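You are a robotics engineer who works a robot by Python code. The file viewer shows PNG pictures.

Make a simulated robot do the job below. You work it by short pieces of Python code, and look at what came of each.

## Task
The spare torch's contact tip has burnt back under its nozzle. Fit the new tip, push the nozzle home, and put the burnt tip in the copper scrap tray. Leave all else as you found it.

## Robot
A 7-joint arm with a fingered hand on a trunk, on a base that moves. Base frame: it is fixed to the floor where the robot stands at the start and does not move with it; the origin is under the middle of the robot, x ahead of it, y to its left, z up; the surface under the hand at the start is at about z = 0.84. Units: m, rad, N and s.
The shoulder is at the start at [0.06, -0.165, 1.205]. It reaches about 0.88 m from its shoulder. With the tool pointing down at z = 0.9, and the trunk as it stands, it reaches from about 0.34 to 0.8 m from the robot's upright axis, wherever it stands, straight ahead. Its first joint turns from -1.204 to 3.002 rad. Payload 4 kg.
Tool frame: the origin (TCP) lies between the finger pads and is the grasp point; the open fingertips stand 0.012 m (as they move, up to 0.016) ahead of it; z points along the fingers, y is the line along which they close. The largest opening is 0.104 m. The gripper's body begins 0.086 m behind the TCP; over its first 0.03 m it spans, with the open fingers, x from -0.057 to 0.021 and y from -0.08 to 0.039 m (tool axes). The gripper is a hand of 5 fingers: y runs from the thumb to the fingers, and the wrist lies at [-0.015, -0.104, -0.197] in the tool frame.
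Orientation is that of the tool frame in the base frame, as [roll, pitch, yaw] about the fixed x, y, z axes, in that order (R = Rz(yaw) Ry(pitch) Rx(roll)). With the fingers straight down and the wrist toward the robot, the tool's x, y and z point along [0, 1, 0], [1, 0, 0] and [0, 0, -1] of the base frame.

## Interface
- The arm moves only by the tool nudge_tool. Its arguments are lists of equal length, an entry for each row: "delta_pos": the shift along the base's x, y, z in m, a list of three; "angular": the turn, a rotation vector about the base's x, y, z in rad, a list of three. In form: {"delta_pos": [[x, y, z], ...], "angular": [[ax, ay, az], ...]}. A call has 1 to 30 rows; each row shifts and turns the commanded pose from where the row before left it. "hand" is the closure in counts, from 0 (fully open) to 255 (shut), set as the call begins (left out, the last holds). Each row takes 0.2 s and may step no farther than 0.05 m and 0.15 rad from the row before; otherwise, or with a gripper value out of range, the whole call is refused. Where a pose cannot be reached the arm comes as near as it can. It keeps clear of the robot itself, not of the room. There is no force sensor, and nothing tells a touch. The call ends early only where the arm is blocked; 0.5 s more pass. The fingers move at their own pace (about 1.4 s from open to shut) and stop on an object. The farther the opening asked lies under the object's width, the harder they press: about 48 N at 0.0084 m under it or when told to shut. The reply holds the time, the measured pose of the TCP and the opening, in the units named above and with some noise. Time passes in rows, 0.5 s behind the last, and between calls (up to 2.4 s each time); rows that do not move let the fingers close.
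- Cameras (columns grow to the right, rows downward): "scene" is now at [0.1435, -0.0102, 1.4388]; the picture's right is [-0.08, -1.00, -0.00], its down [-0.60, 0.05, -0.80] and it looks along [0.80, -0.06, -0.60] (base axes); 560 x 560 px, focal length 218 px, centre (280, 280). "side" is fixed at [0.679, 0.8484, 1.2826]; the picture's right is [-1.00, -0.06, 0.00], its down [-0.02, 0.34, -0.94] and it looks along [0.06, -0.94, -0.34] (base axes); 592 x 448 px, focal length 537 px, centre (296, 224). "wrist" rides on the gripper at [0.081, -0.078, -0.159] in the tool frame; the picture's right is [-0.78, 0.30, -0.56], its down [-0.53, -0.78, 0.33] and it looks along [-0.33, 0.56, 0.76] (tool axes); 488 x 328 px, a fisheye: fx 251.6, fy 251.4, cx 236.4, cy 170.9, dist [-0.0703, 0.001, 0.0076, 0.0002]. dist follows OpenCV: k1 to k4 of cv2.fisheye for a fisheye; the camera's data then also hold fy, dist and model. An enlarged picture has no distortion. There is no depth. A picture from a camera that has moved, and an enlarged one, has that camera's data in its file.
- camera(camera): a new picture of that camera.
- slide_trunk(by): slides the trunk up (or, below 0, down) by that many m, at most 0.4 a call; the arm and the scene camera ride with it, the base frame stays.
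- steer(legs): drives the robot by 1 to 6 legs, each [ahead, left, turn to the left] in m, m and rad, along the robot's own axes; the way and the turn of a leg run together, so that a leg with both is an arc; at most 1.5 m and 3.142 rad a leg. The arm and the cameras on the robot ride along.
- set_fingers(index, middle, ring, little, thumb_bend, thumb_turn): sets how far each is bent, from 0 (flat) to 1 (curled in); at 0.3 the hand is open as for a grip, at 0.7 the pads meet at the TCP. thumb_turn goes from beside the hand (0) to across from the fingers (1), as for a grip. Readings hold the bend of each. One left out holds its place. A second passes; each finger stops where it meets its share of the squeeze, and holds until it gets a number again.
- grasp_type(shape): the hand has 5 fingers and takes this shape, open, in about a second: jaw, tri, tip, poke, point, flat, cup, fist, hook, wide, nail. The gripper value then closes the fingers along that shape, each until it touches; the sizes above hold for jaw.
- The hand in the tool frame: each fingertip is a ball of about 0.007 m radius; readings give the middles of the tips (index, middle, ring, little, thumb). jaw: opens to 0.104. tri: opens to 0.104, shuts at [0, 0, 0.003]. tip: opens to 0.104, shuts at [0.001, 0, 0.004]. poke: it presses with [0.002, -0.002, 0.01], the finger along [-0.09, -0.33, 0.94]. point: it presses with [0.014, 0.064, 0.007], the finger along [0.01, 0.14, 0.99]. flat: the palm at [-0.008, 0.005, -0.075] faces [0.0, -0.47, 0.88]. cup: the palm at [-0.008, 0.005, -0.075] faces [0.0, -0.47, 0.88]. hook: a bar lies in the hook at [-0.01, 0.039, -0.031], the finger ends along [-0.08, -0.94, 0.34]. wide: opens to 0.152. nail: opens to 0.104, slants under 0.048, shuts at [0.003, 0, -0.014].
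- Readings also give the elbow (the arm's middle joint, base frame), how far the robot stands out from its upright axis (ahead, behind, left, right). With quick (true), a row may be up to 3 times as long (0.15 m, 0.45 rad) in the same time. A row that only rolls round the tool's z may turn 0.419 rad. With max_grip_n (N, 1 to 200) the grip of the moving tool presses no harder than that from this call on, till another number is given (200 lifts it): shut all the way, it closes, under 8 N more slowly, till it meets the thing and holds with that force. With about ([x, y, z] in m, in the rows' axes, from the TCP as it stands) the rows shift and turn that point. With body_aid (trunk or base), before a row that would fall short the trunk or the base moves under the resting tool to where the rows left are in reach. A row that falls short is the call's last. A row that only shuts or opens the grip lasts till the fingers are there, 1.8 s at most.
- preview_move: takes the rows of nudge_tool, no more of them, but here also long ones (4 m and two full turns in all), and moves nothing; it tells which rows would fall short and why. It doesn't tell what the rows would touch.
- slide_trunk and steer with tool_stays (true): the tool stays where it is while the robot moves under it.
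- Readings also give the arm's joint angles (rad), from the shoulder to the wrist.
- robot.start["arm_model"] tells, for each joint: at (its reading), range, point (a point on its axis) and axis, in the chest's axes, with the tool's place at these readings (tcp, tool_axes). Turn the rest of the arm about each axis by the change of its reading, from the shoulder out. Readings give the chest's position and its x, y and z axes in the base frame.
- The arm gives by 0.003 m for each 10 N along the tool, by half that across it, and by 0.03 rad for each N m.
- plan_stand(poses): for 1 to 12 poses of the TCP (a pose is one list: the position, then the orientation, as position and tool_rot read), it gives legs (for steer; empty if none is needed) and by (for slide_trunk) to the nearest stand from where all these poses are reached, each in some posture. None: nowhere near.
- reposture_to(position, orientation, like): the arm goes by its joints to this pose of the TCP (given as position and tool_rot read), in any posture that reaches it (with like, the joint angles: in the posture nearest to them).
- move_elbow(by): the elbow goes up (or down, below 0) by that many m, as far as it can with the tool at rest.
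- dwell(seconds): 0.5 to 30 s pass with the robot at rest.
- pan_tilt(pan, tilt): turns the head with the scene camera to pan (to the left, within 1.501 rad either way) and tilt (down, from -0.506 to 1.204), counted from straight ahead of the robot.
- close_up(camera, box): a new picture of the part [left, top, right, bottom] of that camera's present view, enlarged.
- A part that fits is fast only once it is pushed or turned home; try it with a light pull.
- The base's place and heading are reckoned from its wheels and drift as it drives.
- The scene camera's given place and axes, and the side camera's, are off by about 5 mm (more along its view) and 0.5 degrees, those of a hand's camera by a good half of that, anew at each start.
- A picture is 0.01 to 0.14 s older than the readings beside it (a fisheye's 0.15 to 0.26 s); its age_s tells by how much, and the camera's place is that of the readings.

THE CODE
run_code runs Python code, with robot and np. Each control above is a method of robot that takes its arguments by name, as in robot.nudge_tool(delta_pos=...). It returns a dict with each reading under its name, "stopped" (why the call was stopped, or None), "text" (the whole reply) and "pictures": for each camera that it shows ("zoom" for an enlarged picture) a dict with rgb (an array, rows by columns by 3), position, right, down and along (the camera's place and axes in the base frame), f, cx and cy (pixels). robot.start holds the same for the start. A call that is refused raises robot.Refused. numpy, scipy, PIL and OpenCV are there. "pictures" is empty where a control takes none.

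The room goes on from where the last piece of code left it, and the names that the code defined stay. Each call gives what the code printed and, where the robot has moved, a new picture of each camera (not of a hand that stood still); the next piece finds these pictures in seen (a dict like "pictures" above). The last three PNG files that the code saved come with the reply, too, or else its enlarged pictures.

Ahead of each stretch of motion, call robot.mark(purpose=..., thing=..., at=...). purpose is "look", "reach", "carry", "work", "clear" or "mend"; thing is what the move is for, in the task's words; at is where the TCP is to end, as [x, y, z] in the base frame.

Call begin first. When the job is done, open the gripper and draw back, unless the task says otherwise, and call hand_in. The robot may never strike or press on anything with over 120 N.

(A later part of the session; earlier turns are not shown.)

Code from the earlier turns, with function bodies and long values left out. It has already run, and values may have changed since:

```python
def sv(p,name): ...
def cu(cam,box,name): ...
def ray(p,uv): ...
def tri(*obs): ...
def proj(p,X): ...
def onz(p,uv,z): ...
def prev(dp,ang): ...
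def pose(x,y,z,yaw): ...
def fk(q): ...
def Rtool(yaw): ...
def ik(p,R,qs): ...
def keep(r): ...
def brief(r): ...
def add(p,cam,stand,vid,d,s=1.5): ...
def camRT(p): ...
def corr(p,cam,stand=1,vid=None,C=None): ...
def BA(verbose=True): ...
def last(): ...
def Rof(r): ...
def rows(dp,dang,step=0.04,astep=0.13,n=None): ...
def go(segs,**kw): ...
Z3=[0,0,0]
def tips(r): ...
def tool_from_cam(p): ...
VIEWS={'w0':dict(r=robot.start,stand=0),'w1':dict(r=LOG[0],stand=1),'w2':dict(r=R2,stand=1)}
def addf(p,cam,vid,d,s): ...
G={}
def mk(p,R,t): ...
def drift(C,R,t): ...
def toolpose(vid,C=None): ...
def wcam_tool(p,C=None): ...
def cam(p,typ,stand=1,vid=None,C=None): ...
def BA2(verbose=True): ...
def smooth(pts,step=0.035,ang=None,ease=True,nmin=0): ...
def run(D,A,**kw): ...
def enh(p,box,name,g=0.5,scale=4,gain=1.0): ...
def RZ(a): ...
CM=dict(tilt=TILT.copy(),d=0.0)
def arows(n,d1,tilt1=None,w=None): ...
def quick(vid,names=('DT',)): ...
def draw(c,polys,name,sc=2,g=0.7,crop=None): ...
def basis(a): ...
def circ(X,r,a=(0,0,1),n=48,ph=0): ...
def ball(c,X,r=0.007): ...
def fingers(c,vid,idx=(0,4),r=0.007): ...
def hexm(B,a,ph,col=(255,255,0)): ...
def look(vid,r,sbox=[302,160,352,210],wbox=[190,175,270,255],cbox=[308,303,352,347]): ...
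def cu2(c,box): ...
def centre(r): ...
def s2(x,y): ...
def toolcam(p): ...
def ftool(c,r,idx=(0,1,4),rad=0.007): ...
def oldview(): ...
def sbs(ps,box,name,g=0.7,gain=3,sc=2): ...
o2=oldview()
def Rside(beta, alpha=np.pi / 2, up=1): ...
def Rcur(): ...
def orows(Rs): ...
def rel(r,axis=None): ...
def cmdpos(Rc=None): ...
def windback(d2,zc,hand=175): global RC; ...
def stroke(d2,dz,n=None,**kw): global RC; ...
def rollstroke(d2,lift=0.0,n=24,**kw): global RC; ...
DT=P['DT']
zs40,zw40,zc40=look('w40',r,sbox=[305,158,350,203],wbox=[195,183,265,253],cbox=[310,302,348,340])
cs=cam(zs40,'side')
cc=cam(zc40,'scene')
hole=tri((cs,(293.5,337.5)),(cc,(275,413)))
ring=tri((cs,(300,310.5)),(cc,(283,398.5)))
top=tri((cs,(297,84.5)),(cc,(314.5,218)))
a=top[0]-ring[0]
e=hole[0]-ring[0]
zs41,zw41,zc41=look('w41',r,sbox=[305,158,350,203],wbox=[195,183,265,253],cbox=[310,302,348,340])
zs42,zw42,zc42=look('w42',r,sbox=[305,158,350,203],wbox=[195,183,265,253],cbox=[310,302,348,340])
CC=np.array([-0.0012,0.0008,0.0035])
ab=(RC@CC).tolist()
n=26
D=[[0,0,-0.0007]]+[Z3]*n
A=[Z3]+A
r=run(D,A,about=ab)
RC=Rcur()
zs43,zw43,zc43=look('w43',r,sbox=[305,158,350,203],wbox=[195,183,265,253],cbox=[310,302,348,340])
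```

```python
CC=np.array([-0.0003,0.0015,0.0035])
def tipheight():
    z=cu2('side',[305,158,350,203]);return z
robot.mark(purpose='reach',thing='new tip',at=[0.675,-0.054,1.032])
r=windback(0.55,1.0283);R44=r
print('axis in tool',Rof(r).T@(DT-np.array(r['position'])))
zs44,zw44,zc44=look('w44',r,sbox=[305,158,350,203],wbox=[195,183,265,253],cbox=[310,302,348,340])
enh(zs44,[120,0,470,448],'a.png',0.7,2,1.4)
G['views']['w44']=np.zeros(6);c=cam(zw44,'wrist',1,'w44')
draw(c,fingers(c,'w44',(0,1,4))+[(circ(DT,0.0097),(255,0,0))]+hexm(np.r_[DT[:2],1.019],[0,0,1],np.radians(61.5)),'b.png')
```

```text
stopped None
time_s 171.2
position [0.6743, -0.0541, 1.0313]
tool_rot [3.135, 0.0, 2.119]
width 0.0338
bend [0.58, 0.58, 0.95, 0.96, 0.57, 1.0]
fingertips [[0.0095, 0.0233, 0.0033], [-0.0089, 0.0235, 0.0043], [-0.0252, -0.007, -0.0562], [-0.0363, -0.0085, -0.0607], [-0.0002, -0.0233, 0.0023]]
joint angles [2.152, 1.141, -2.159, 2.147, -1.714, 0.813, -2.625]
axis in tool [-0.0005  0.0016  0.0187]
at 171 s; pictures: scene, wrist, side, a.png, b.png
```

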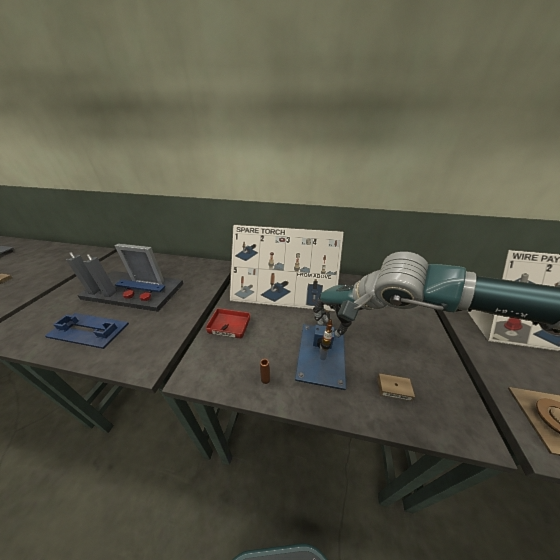

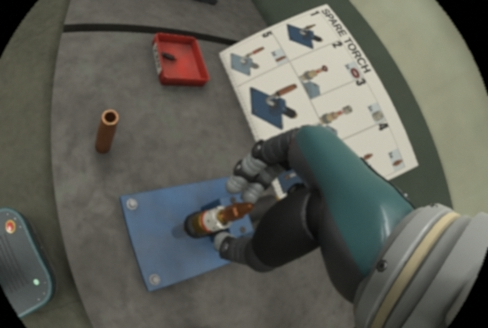

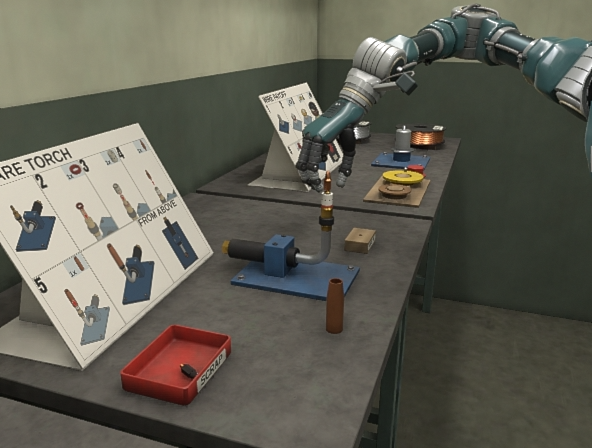

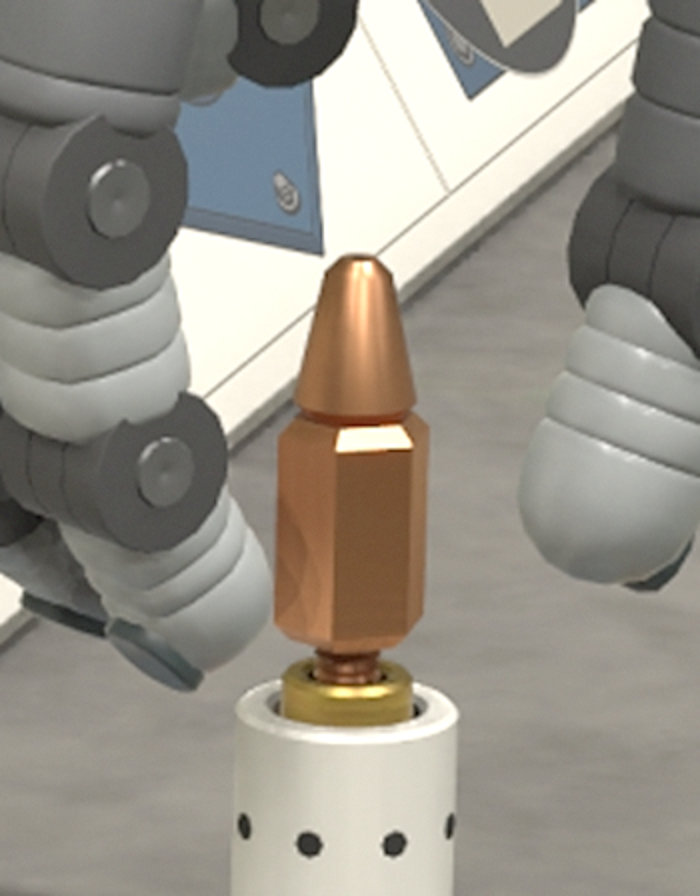

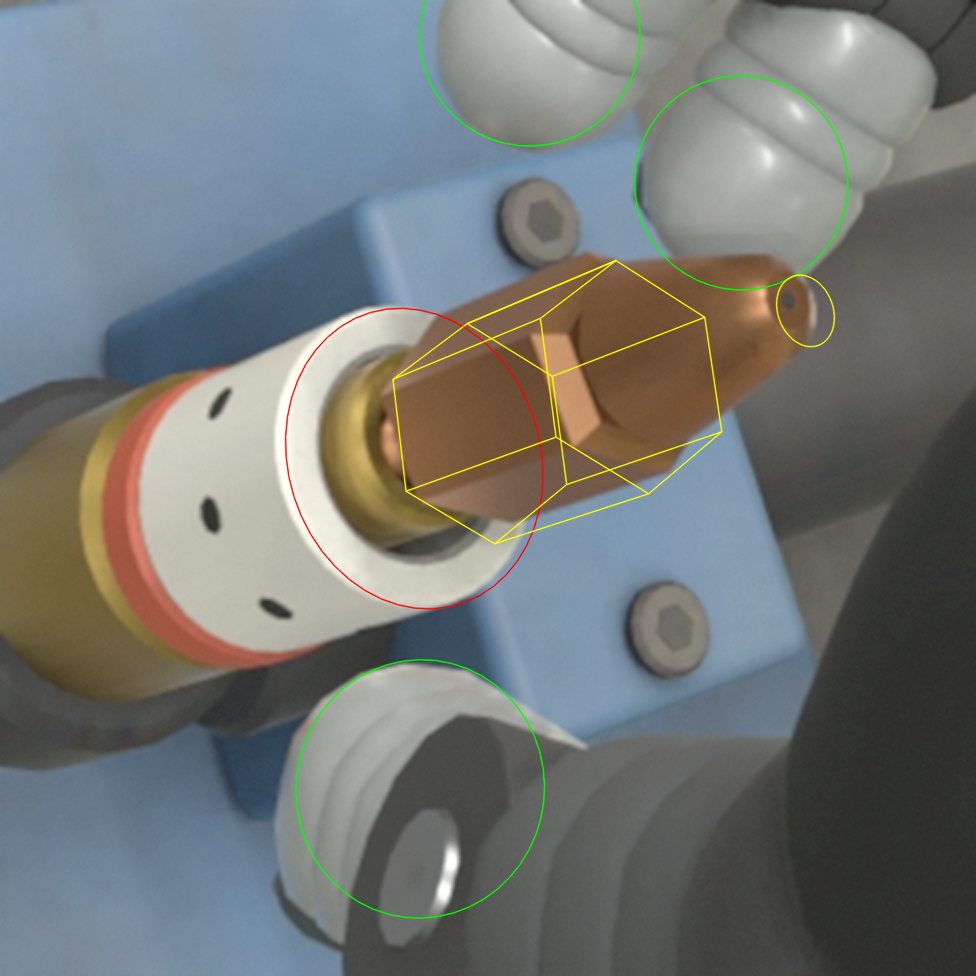

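```python
def cwstroke(d2,force=10,n=22):
    r=run([Z3],[Z3],hand=255,max_grip_n=force);print(centre(r))
    robot.mark(purpose='work',thing='new tip',at=[0.676,-0.054,float(r['position'][2])-0.001])
    r=rollstroke(d2,n=n);print(centre(r));return r
def regrip(d,z):
    robot.mark(purpose='reach',thing='new tip',at=[0.675,-0.054,z+0.0035])
    r=windback(d,z);print('axis in tool',Rof(r).T@(DT-np.array(r['position'])));return r
r=cwstroke(0.55-5.236)
r=regrip(0.55,1.0275);h2=tipheight()
r=cwstroke(0.55-5.236)
r=regrip(0.55,1.0268);h3=tipheight()
sbs([zs44,h2,h3],[220,100,370,400],'a.png',0.7,1.4,2)
```

```text
stopped None
time_s 173.0
position [0.6745, -0.0537, 1.0312]
tool_rot [3.135, 0.0, 2.119]
width 0.0066
bend [0.67, 0.67, 0.95, 0.96, 0.67, 1.0]
fingertips [[0.009, 0.0101, 0.0038], [-0.0095, 0.0109, 0.0038], [-0.0252, -0.007, -0.0562], [-0.0358, -0.0081, -0.0615], [-0.0007, -0.0106, 0.0028]]
joint angles [2.152, 1.14, -2.159, 2.147, -1.714, 0.813, -2.623]
(array([-0.0006,  0.002 ,  0.0035]), np.float64(0.012584659372057614))
stopped None
time_s 177.9
position [0.6752, -0.0557, 1.0318]
tool_rot [-3.137, -0.004, -3.115]
width 0.0037
bend [0.69, 0.69, 1.0, 1.0, 0.69, 1.0]
fingertips [[0.0095, 0.0081, 0.0031], [-0.009, 0.0096, 0.0048], [-0.0254, -0.0039, -0.0664], [-0.0368, -0.005, -0.0696], [0.0005, -0.0074, 0.0022]]
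joint angles [2.096, 0.976, -2.189, 1.74, -0.716, 1.042, 1.965]
(array([-0.0002,  0.0034,  0.0034]), np.float64(0.010788621683406902))
stopped None
time_s 182.8
position [0.6746, -0.0556, 1.0313]
tool_rot [3.139, -0.002, 2.125]
width 0.032
bend [0.57, 0.57, 0.95, 0.96, 0.57, 1.0]
fingertips [[0.0093, 0.0231, 0.0044], [-0.0095, 0.0228, 0.0042], [-0.0251, -0.0069, -0.0554], [-0.0354, -0.0078, -0.0618], [-0.0004, -0.0256, 0.0036]]
joint angles [2.094, 1.152, -2.091, 2.14, -1.712, 0.84, -2.644]
axis in tool [0.0009 0.0023 0.0187]
stopped None
time_s 184.8
position [0.6746, -0.0554, 1.0308]
tool_rot [3.14, -0.004, 2.122]
width 0.0042
bend [0.68, 0.7, 0.98, 0.99, 0.68, 1.0]
fingertips [[0.009, 0.0094, 0.0038], [-0.0087, 0.0069, 0.0039], [-0.0253, -0.0075, -0.0603], [-0.0357, -0.0078, -0.0658], [-0.0007, -0.0102, 0.0028]]
joint angles [2.094, 1.154, -2.093, 2.14, -1.712, 0.84, -2.642]
(array([0.0011, 0.0011, 0.0035]), np.float64(0.011436060926464065))
stopped None
time_s 189.6
position [0.6771, -0.055, 1.0307]
tool_rot [3.138, -0.009, -3.119]
width 0.0026
bend [0.68, 0.69, 1.0, 1.0, 0.68, 1.0]
fingertips [[0.0088, 0.0079, 0.0054], [-0.0088, 0.0085, 0.0033], [-0.0243, -0.0033, -0.0665], [-0.0364, -0.0052, -0.0712], [-0.0008, -0.0091, 0.0023]]
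joint angles [2.091, 0.977, -2.185, 1.735, -0.709, 1.04, 1.965]
(array([-0.0002,  0.0018,  0.0037]), np.float64(0.0108978815375158))
stopped None
time_s 194.6
position [0.674, -0.0532, 1.0298]
tool_rot [3.138, -0.004, 2.124]
width 0.0333
bend [0.57, 0.58, 0.95, 0.96, 0.57, 1.0]
fingertips [[0.0094, 0.0228, 0.004], [-0.0088, 0.0233, 0.0043], [-0.0256, -0.0078, -0.0551], [-0.0376, -0.0088, -0.0618], [-0.0003, -0.024, 0.003]]
joint angles [2.114, 1.148, -2.114, 2.145, -1.714, 0.831, -2.632]
axis in tool [-0.0015  0.0015  0.0172]
at 195 s; pictures: scene, wrist, side, a.png
```

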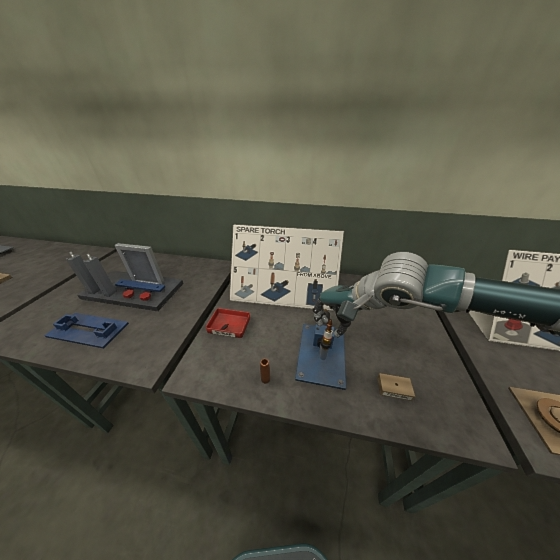

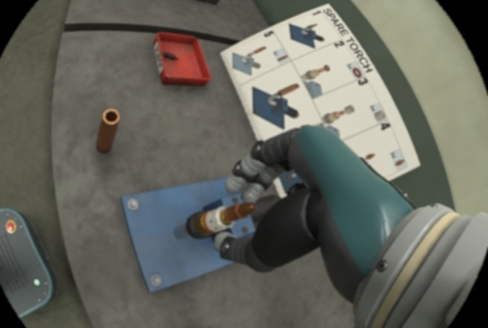

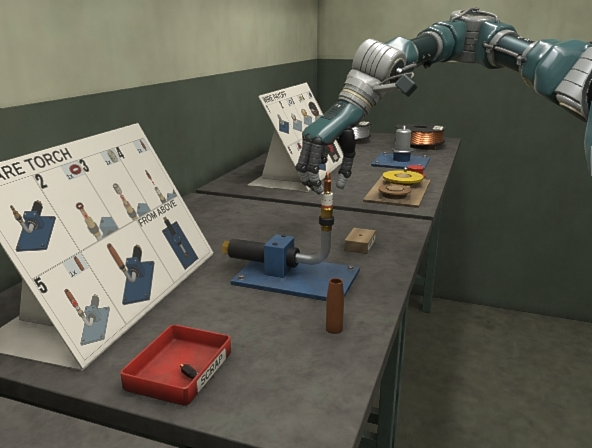

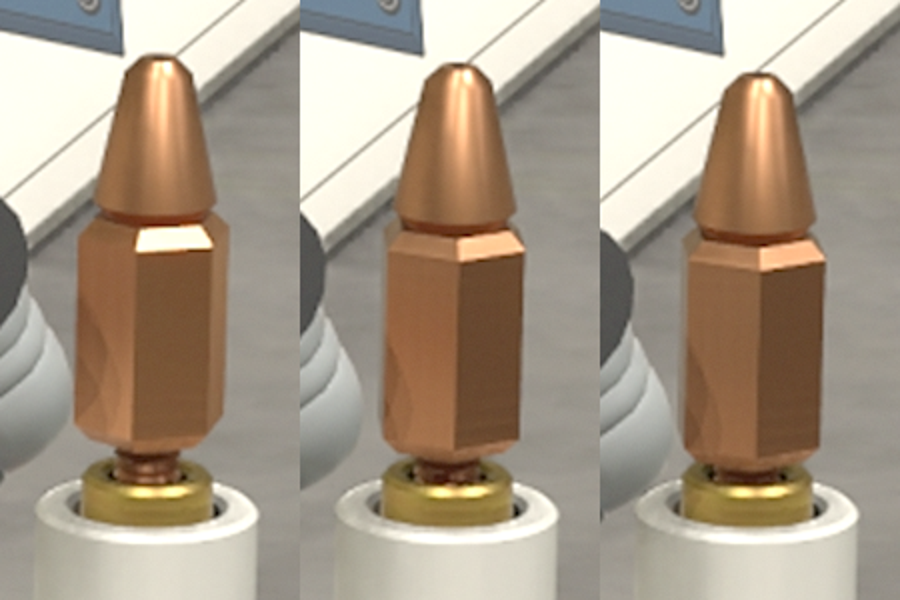

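```python
r=cwstroke(0.55-5.236)
r=regrip(0.55,1.0260);R45=r;h4=tipheight();n4=oldview()
sbs([o2,n4],[220,30,380,330],'a.png',0.7,1.6,3)
zw45=cu2('wrist',[195,183,265,253])
VIEWS['w45']=dict(r=r,stand=1);G['views']['w45']=np.zeros(6);c=cam(zw45,'wrist',1,'w45')
draw(c,fingers(c,'w45',(0,1,4))+[(circ(DT,0.0097),(255,0,0))]+hexm(np.r_[DT[:2],1.0166],[0,0,1],np.radians(91.5)),'b.png')
```

```text
stopped None
time_s 196.4
position [0.6757, -0.0527, 1.029]
tool_rot [3.138, -0.004, 2.124]
width 0.0049
bend [0.7, 0.69, 0.96, 0.97, 0.67, 1.0]
fingertips [[0.0093, 0.0068, 0.0043], [-0.008, 0.0093, 0.0045], [-0.0234, -0.008, -0.0573], [-0.036, -0.0079, -0.0638], [0.0008, -0.0113, 0.0031]]
joint angles [2.114, 1.147, -2.114, 2.143, -1.714, 0.831, -2.632]
(array([-0.0005,  0.0003,  0.004 ]), np.float64(0.011708009262878108))
stopped None
time_s 201.3
position [0.6764, -0.0541, 1.0294]
tool_rot [3.136, -0.007, -3.117]
width 0.0028
bend [0.7, 0.69, 1.0, 1.0, 0.68, 1.0]
fingertips [[0.0093, 0.0056, 0.0042], [-0.009, 0.0083, 0.004], [-0.025, -0.0039, -0.0657], [-0.0371, -0.0055, -0.0703], [-0.0019, -0.0103, 0.0035]]
joint angles [2.079, 0.981, -2.18, 1.738, -0.714, 1.037, 1.96]
(array([-0.0008,  0.0008,  0.0039]), np.float64(0.011149313175122152))
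stopped None
time_s 206.2
position [0.6733, -0.0545, 1.0288]
tool_rot [3.137, -0.001, 2.123]
width 0.0328
bend [0.57, 0.57, 0.95, 0.96, 0.57, 1.0]
fingertips [[0.0085, 0.023, 0.0042], [-0.0085, 0.0236, 0.004], [-0.0247, -0.0064, -0.055], [-0.0356, -0.0075, -0.0609], [0.0003, -0.0236, 0.0028]]
joint angles [2.117, 1.148, -2.115, 2.147, -1.717, 0.831, -2.628]
axis in tool [-0.0007  0.0028  0.0162]
at 206 s; pictures: scene, wrist, side, a.png, b.png
```

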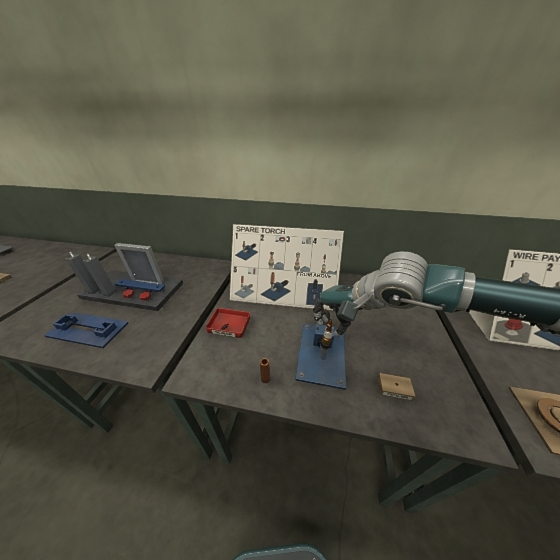

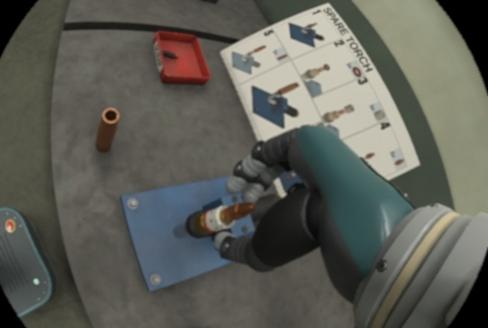

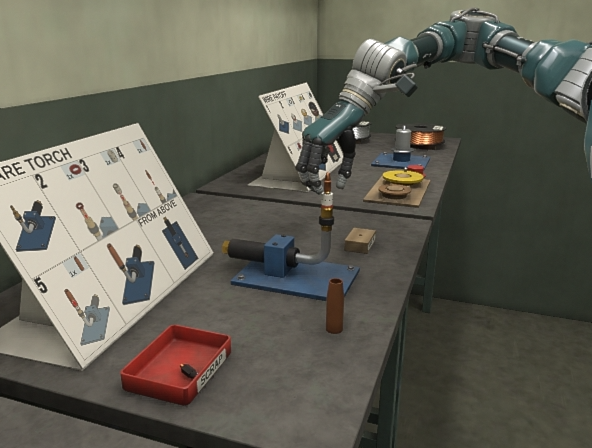

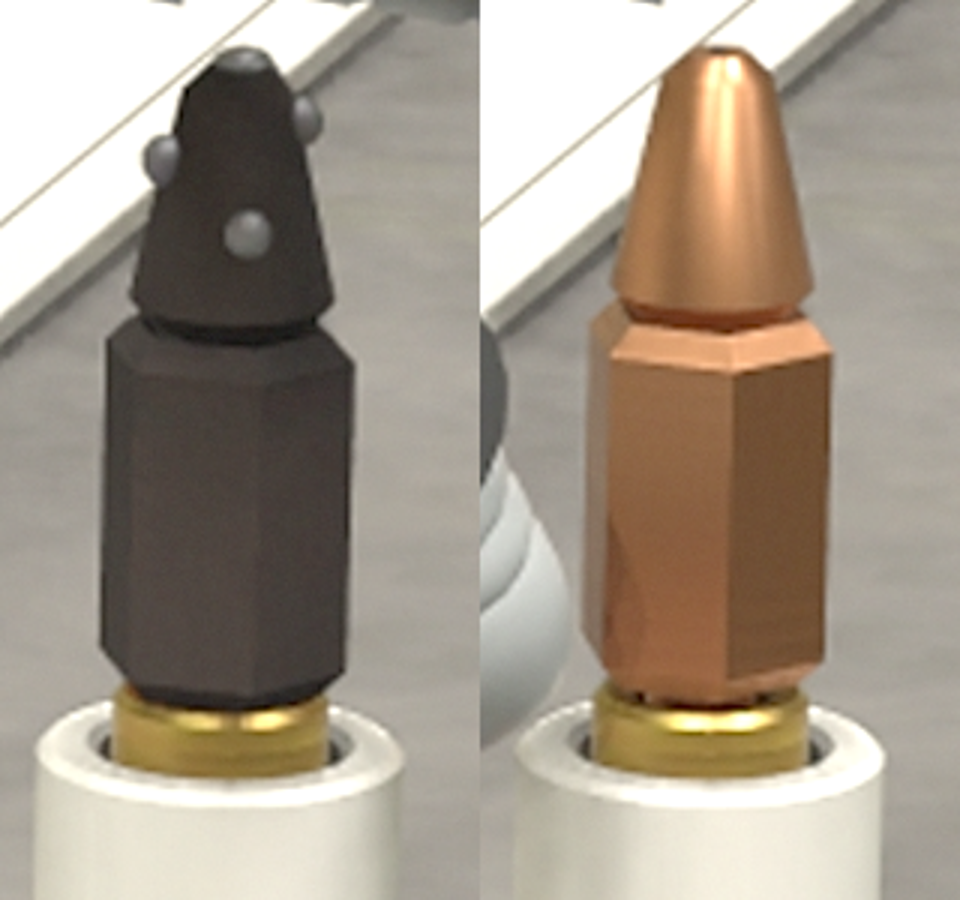

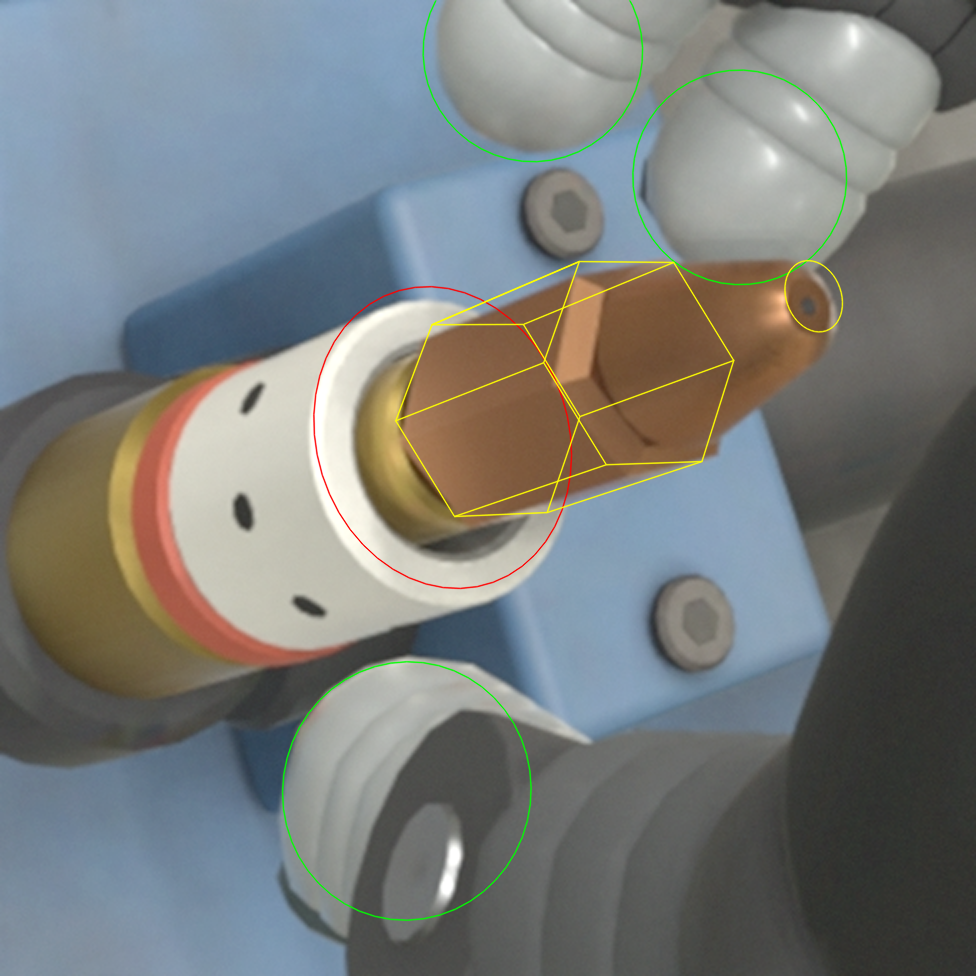

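```python
r=run([Z3],[Z3],hand=255,max_grip_n=15);print(centre(r))
W=[cu2('wrist',[205,185,265,245])]
robot.mark(purpose='work',thing='new tip',at=[0.677,-0.053,1.028])
CC=np.array([-0.0005,0.002,0.0035])
r=rollstroke(0.55-3.3,n=15);print(centre(r));W.append(cu2('wrist',[205,185,265,245]))
r=rollstroke(0.55-3.9,n=5);print(centre(r));W.append(cu2('wrist',[205,185,265,245]))
sbs(W,[100,60,488,330],'a.png',0.7,1.4,1)
```

```text
stopped None
time_s 208.2
position [0.675, -0.0529, 1.0283]
tool_rot [3.133, -0.003, 2.119]
width 0.0035
bend [0.69, 0.69, 0.98, 0.99, 0.67, 1.0]
fingertips [[0.0072, 0.0071, 0.0034], [-0.0093, 0.0076, 0.0041], [-0.0248, -0.0066, -0.0603], [-0.0368, -0.008, -0.0659], [-0.0005, -0.0099, 0.0015]]
joint angles [2.117, 1.15, -2.115, 2.147, -1.717, 0.829, -2.627]
(array([-0.0013,  0.0007,  0.003 ]), np.float64(0.010611108809247732))
stopped None
time_s 211.7
position [0.6778, -0.0521, 1.0284]
tool_rot [3.139, 0.003, -1.186]
width 0.0023
bend [0.7, 0.69, 1.0, 1.0, 0.67, 1.0]
fingertips [[0.0095, 0.0052, 0.0038], [-0.0081, 0.0077, 0.005], [-0.0246, -0.0037, -0.066], [-0.0371, -0.0054, -0.0713], [-0.0005, -0.0099, 0.0015]]
joint angles [1.955, 0.499, -2.103, 1.435, -0.925, 1.897, 0.412]
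(array([-0.0001,  0.0007,  0.0034]), np.float64(0.010613772831820762))
stopped None
time_s 213.0
position [0.6782, -0.0533, 1.0274]
tool_rot [3.139, 0.005, -1.781]
width 0.002
bend [0.7, 0.69, 1.0, 1.0, 0.68, 1.0]
fingertips [[0.0095, 0.0052, 0.0038], [-0.0087, 0.0075, 0.0034], [-0.0246, -0.0037, -0.066], [-0.0371, -0.0054, -0.0713], [-0.0005, -0.0099, 0.0015]]
joint angles [1.958, 0.592, -2.135, 1.381, -0.698, 1.751, 0.836]
(array([-0.0003,  0.0008,  0.0029]), np.float64(0.01072932602045792))
at 213 s; pictures: scene, wrist, side, a.png
```

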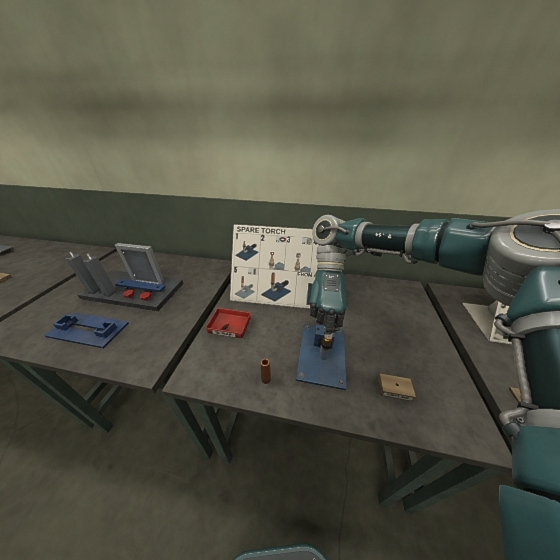

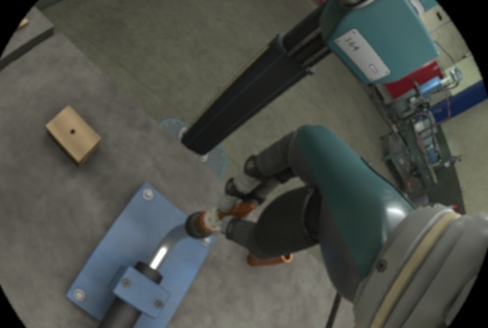

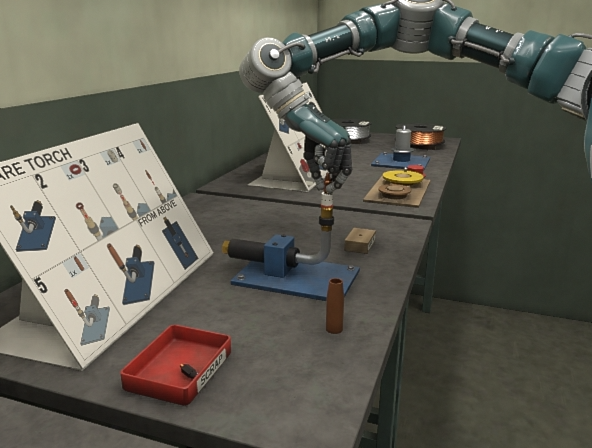

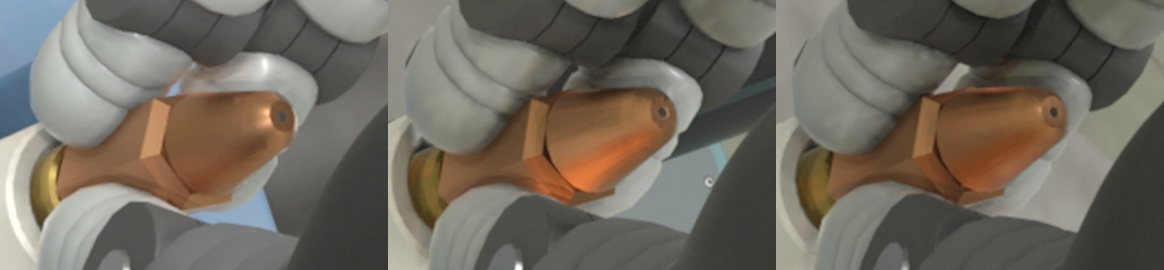

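```python
W=[W[-1]]
r=rollstroke(CM['d']-0.4,n=4);print(centre(r));W.append(cu2('wrist',[205,185,265,245]))
n5=oldview()
sbs(W,[100,60,488,330],'a.png',0.7,1.4,1);sbs([o2,n5],[220,30,380,330],'b.png',0.7,1.6,3)
```

```text
stopped None
time_s 214.3
position [0.6775, -0.0547, 1.0286]
tool_rot [3.135, 0.0, -2.188]
width 0.0019
bend [0.7, 0.69, 1.0, 1.0, 0.68, 1.0]
fingertips [[0.0095, 0.0052, 0.0038], [-0.0087, 0.0075, 0.0034], [-0.0246, -0.0037, -0.066], [-0.0371, -0.0054, -0.0713], [-0.0005, -0.0099, 0.0015]]
joint angles [1.979, 0.695, -2.149, 1.431, -0.609, 1.58, 1.145]
(array([-0.0003,  0.0008,  0.0029]), np.float64(0.01072932602045792))
at 214 s; pictures: scene, wrist, side, a.png, b.png
```

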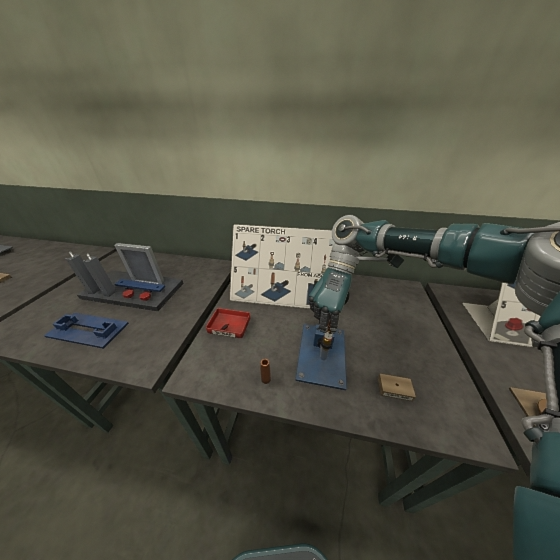

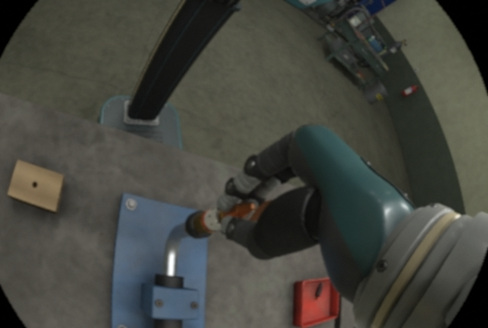

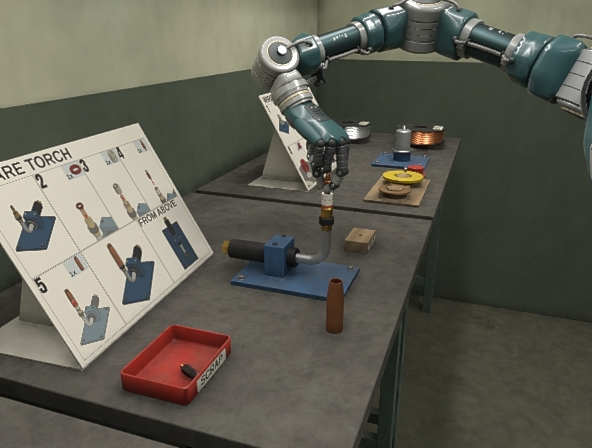

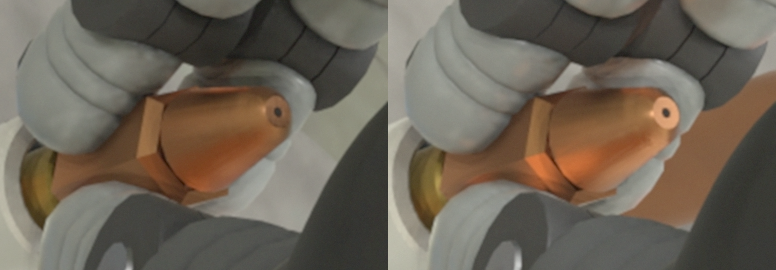

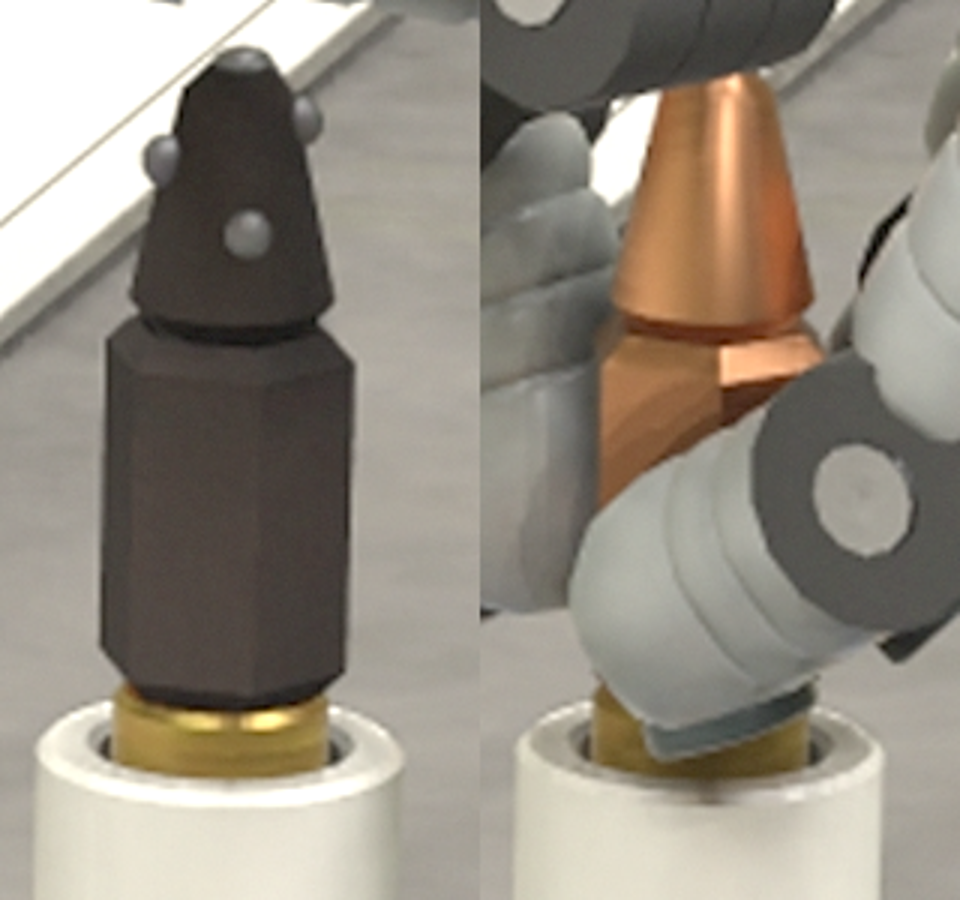

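```python
W=[W[-1]]
r=rollstroke(CM['d']-0.45,n=5);print(centre(r));W.append(cu2('wrist',[205,185,265,245]))
n6=oldview()
sbs(W,[100,60,488,330],'a.png',0.7,1.4,1);sbs([n5,n6],[220,30,380,330],'b.png',0.7,1.6,3)
```

```text
stopped None
time_s 215.6
position [0.6776, -0.0559, 1.0277]
tool_rot [3.134, -0.002, -2.625]
width 0.0027
bend [0.7, 0.68, 1.0, 1.0, 0.68, 1.0]
fingertips [[0.0086, 0.0063, 0.004], [-0.0093, 0.0091, 0.0052], [-0.0246, -0.0037, -0.066], [-0.0371, -0.0054, -0.0713], [-0.0017, -0.0086, 0.0017]]
joint angles [2.014, 0.831, -2.152, 1.546, -0.599, 1.344, 1.494]
(array([-0.0012,  0.0021,  0.0036]), np.float64(0.01069450631327912))
at 216 s; pictures: scene, wrist, side, a.png, b.png
```

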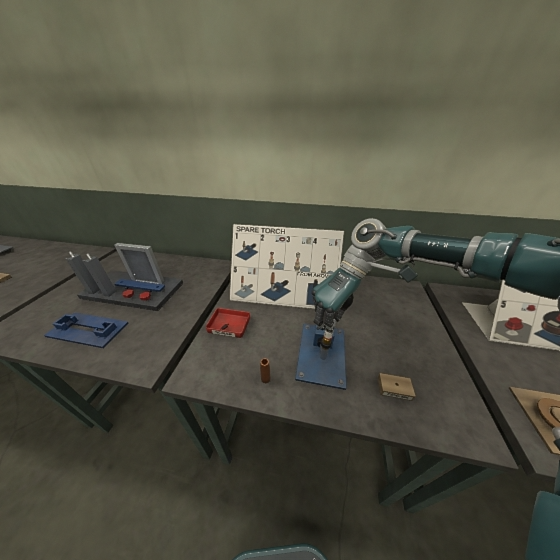

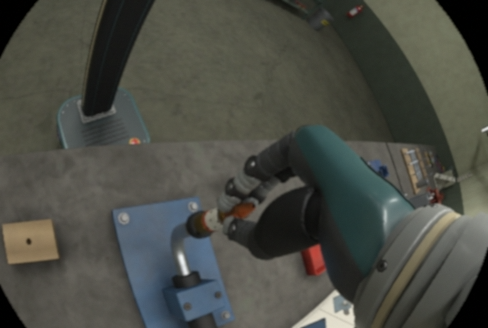

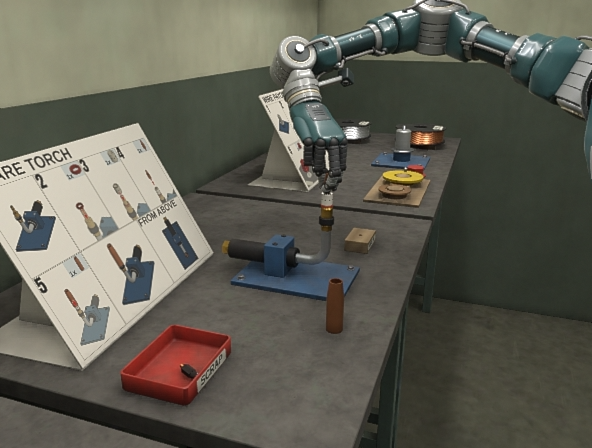

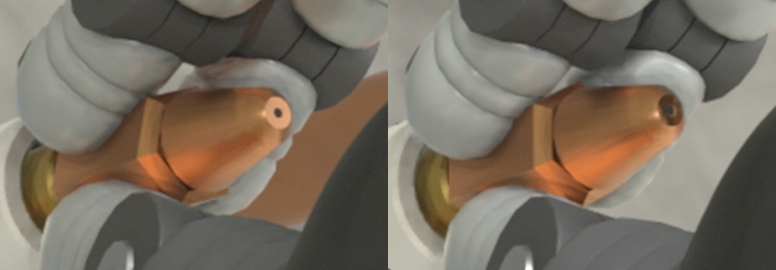

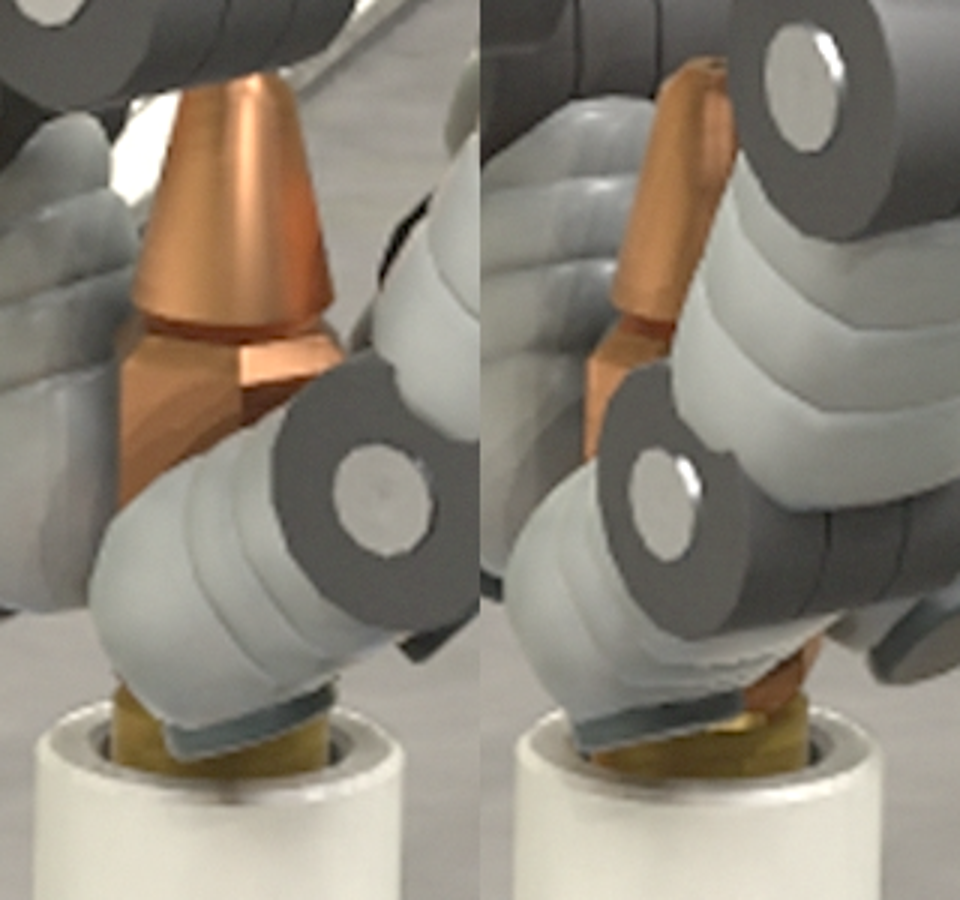

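```python
W=[W[-1]]
r=rollstroke(CM['d']-0.35,n=4);print(centre(r));W.append(cu2('wrist',[205,185,265,245]))
r=rollstroke(CM['d']-0.35,n=4);print(centre(r));W.append(cu2('wrist',[205,185,265,245]))
print(CM['d'])
sbs(W,[100,60,488,330],'a.png',0.7,1.4,1)
z=cu2('scene',[310,302,348,340]);enh(z,[60,60,500,500],'c.png',0.7,2,1.4)
```

```text
stopped None
time_s 216.9
position [0.6754, -0.0558, 1.0285]
tool_rot [3.137, 0.001, -2.977]
width 0.0025
bend [0.71, 0.68, 1.0, 1.0, 0.67, 1.0]
fingertips [[0.008, 0.0037, 0.0039], [-0.0093, 0.0091, 0.0052], [-0.0246, -0.0037, -0.066], [-0.0371, -0.0054, -0.0713], [-0.0036, -0.0097, 0.0017]]
joint angles [2.035, 0.951, -2.142, 1.688, -0.688, 1.122, 1.827]
(array([-0.0024,  0.0009,  0.0036]), np.float64(0.010714709326720076))
stopped None
time_s 218.2
position [0.6729, -0.0557, 1.0286]
tool_rot [3.14, -0.002, 2.951]
width 0.0028
bend [0.71, 0.69, 1.0, 1.0, 0.68, 1.0]
fingertips [[0.0083, 0.0025, 0.0029], [-0.0108, 0.0081, 0.0043], [-0.0246, -0.0037, -0.066], [-0.0371, -0.0054, -0.0713], [0.0031, -0.0073, 0.0025]]
joint angles [2.112, 1.04, -2.183, 1.829, -0.841, 0.92, 2.231]
(array([-0.0023,  0.0018,  0.0032]), np.float64(0.01058934301714636))
-4.899999999999999
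at 218 s; pictures: scene, wrist, side, a.png, c.png
```

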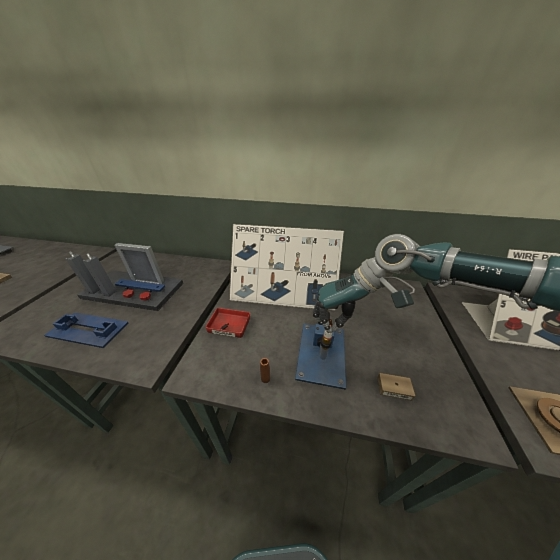

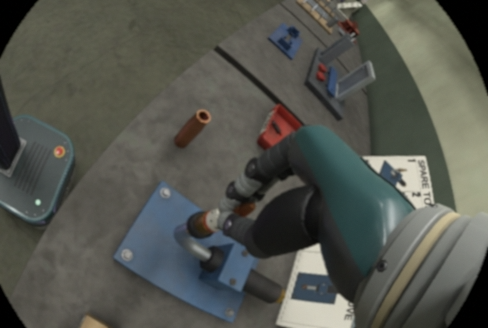

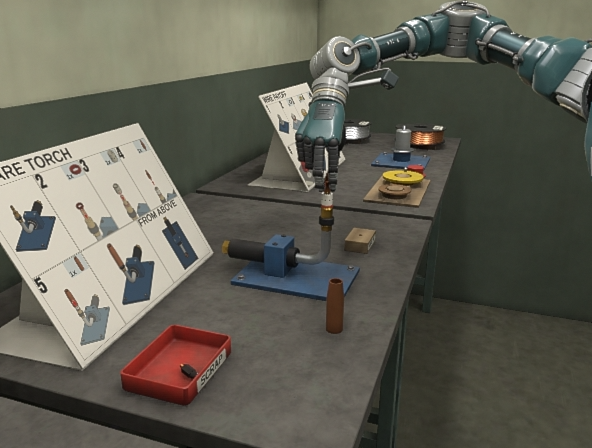

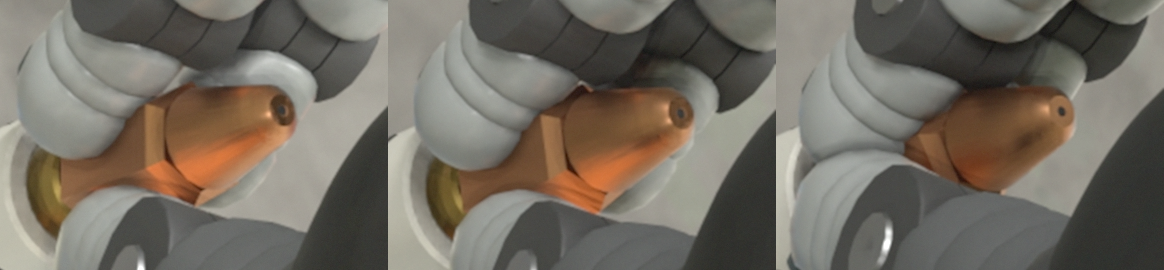

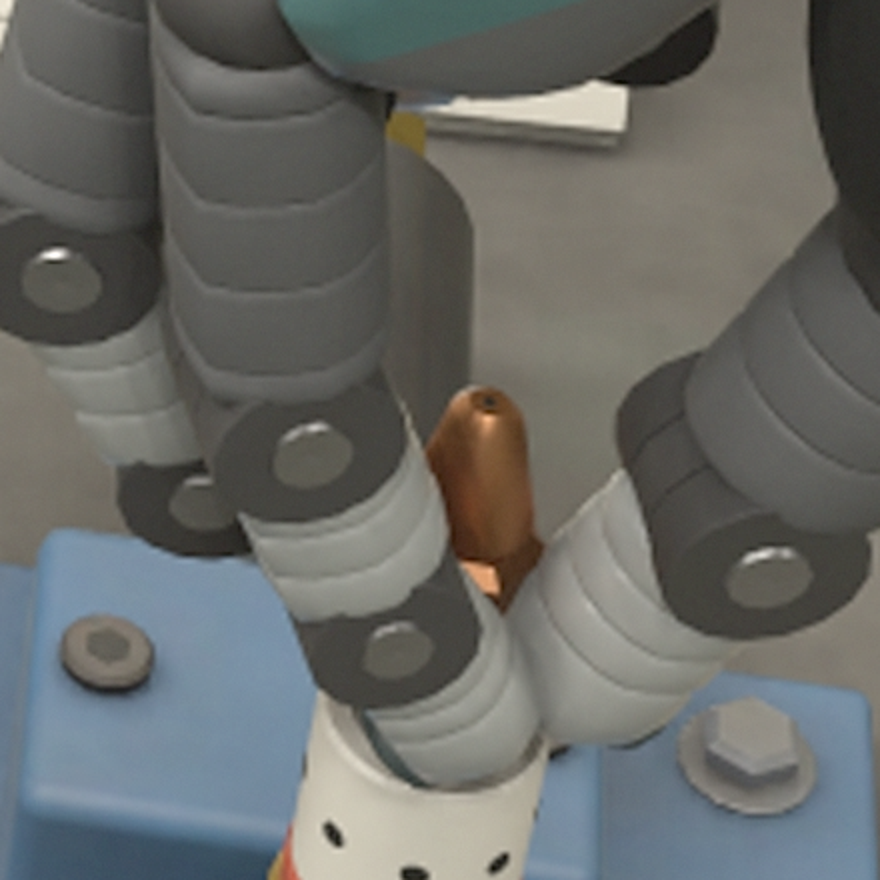

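```python
robot.mark(purpose='reach',thing='new tip',at=[0.675,-0.055,1.028])
r=run([Z3]*3+[[0,0,0.018],[0,0,0.020]],[Z3]*5,hand=160);R46=r
n7=oldview();sbs([o2,n7],[220,30,380,330],'a.png',0.7,1.6,3)
zw46=cu2('wrist',[180,190,250,260]);enh(zw46,[0,0,488,488],'b.png',0.7,2,1.4)
```

```text
stopped None
time_s 220.8
position [0.6756, -0.0548, 1.0677]
tool_rot [3.141, -0.002, 2.951]
width 0.0388
bend [0.55, 0.55, 0.95, 0.96, 0.55, 1.0]
fingertips [[0.009, 0.0266, 0.0049], [-0.0089, 0.0272, 0.0046], [-0.0249, -0.0064, -0.0556], [-0.0358, -0.0074, -0.0616], [0.0005, -0.0271, 0.0025]]
joint angles [2.173, 1.037, -2.149, 1.813, -0.817, 1.0, 2.269]
at 221 s; pictures: scene, wrist, side, a.png, b.png
```

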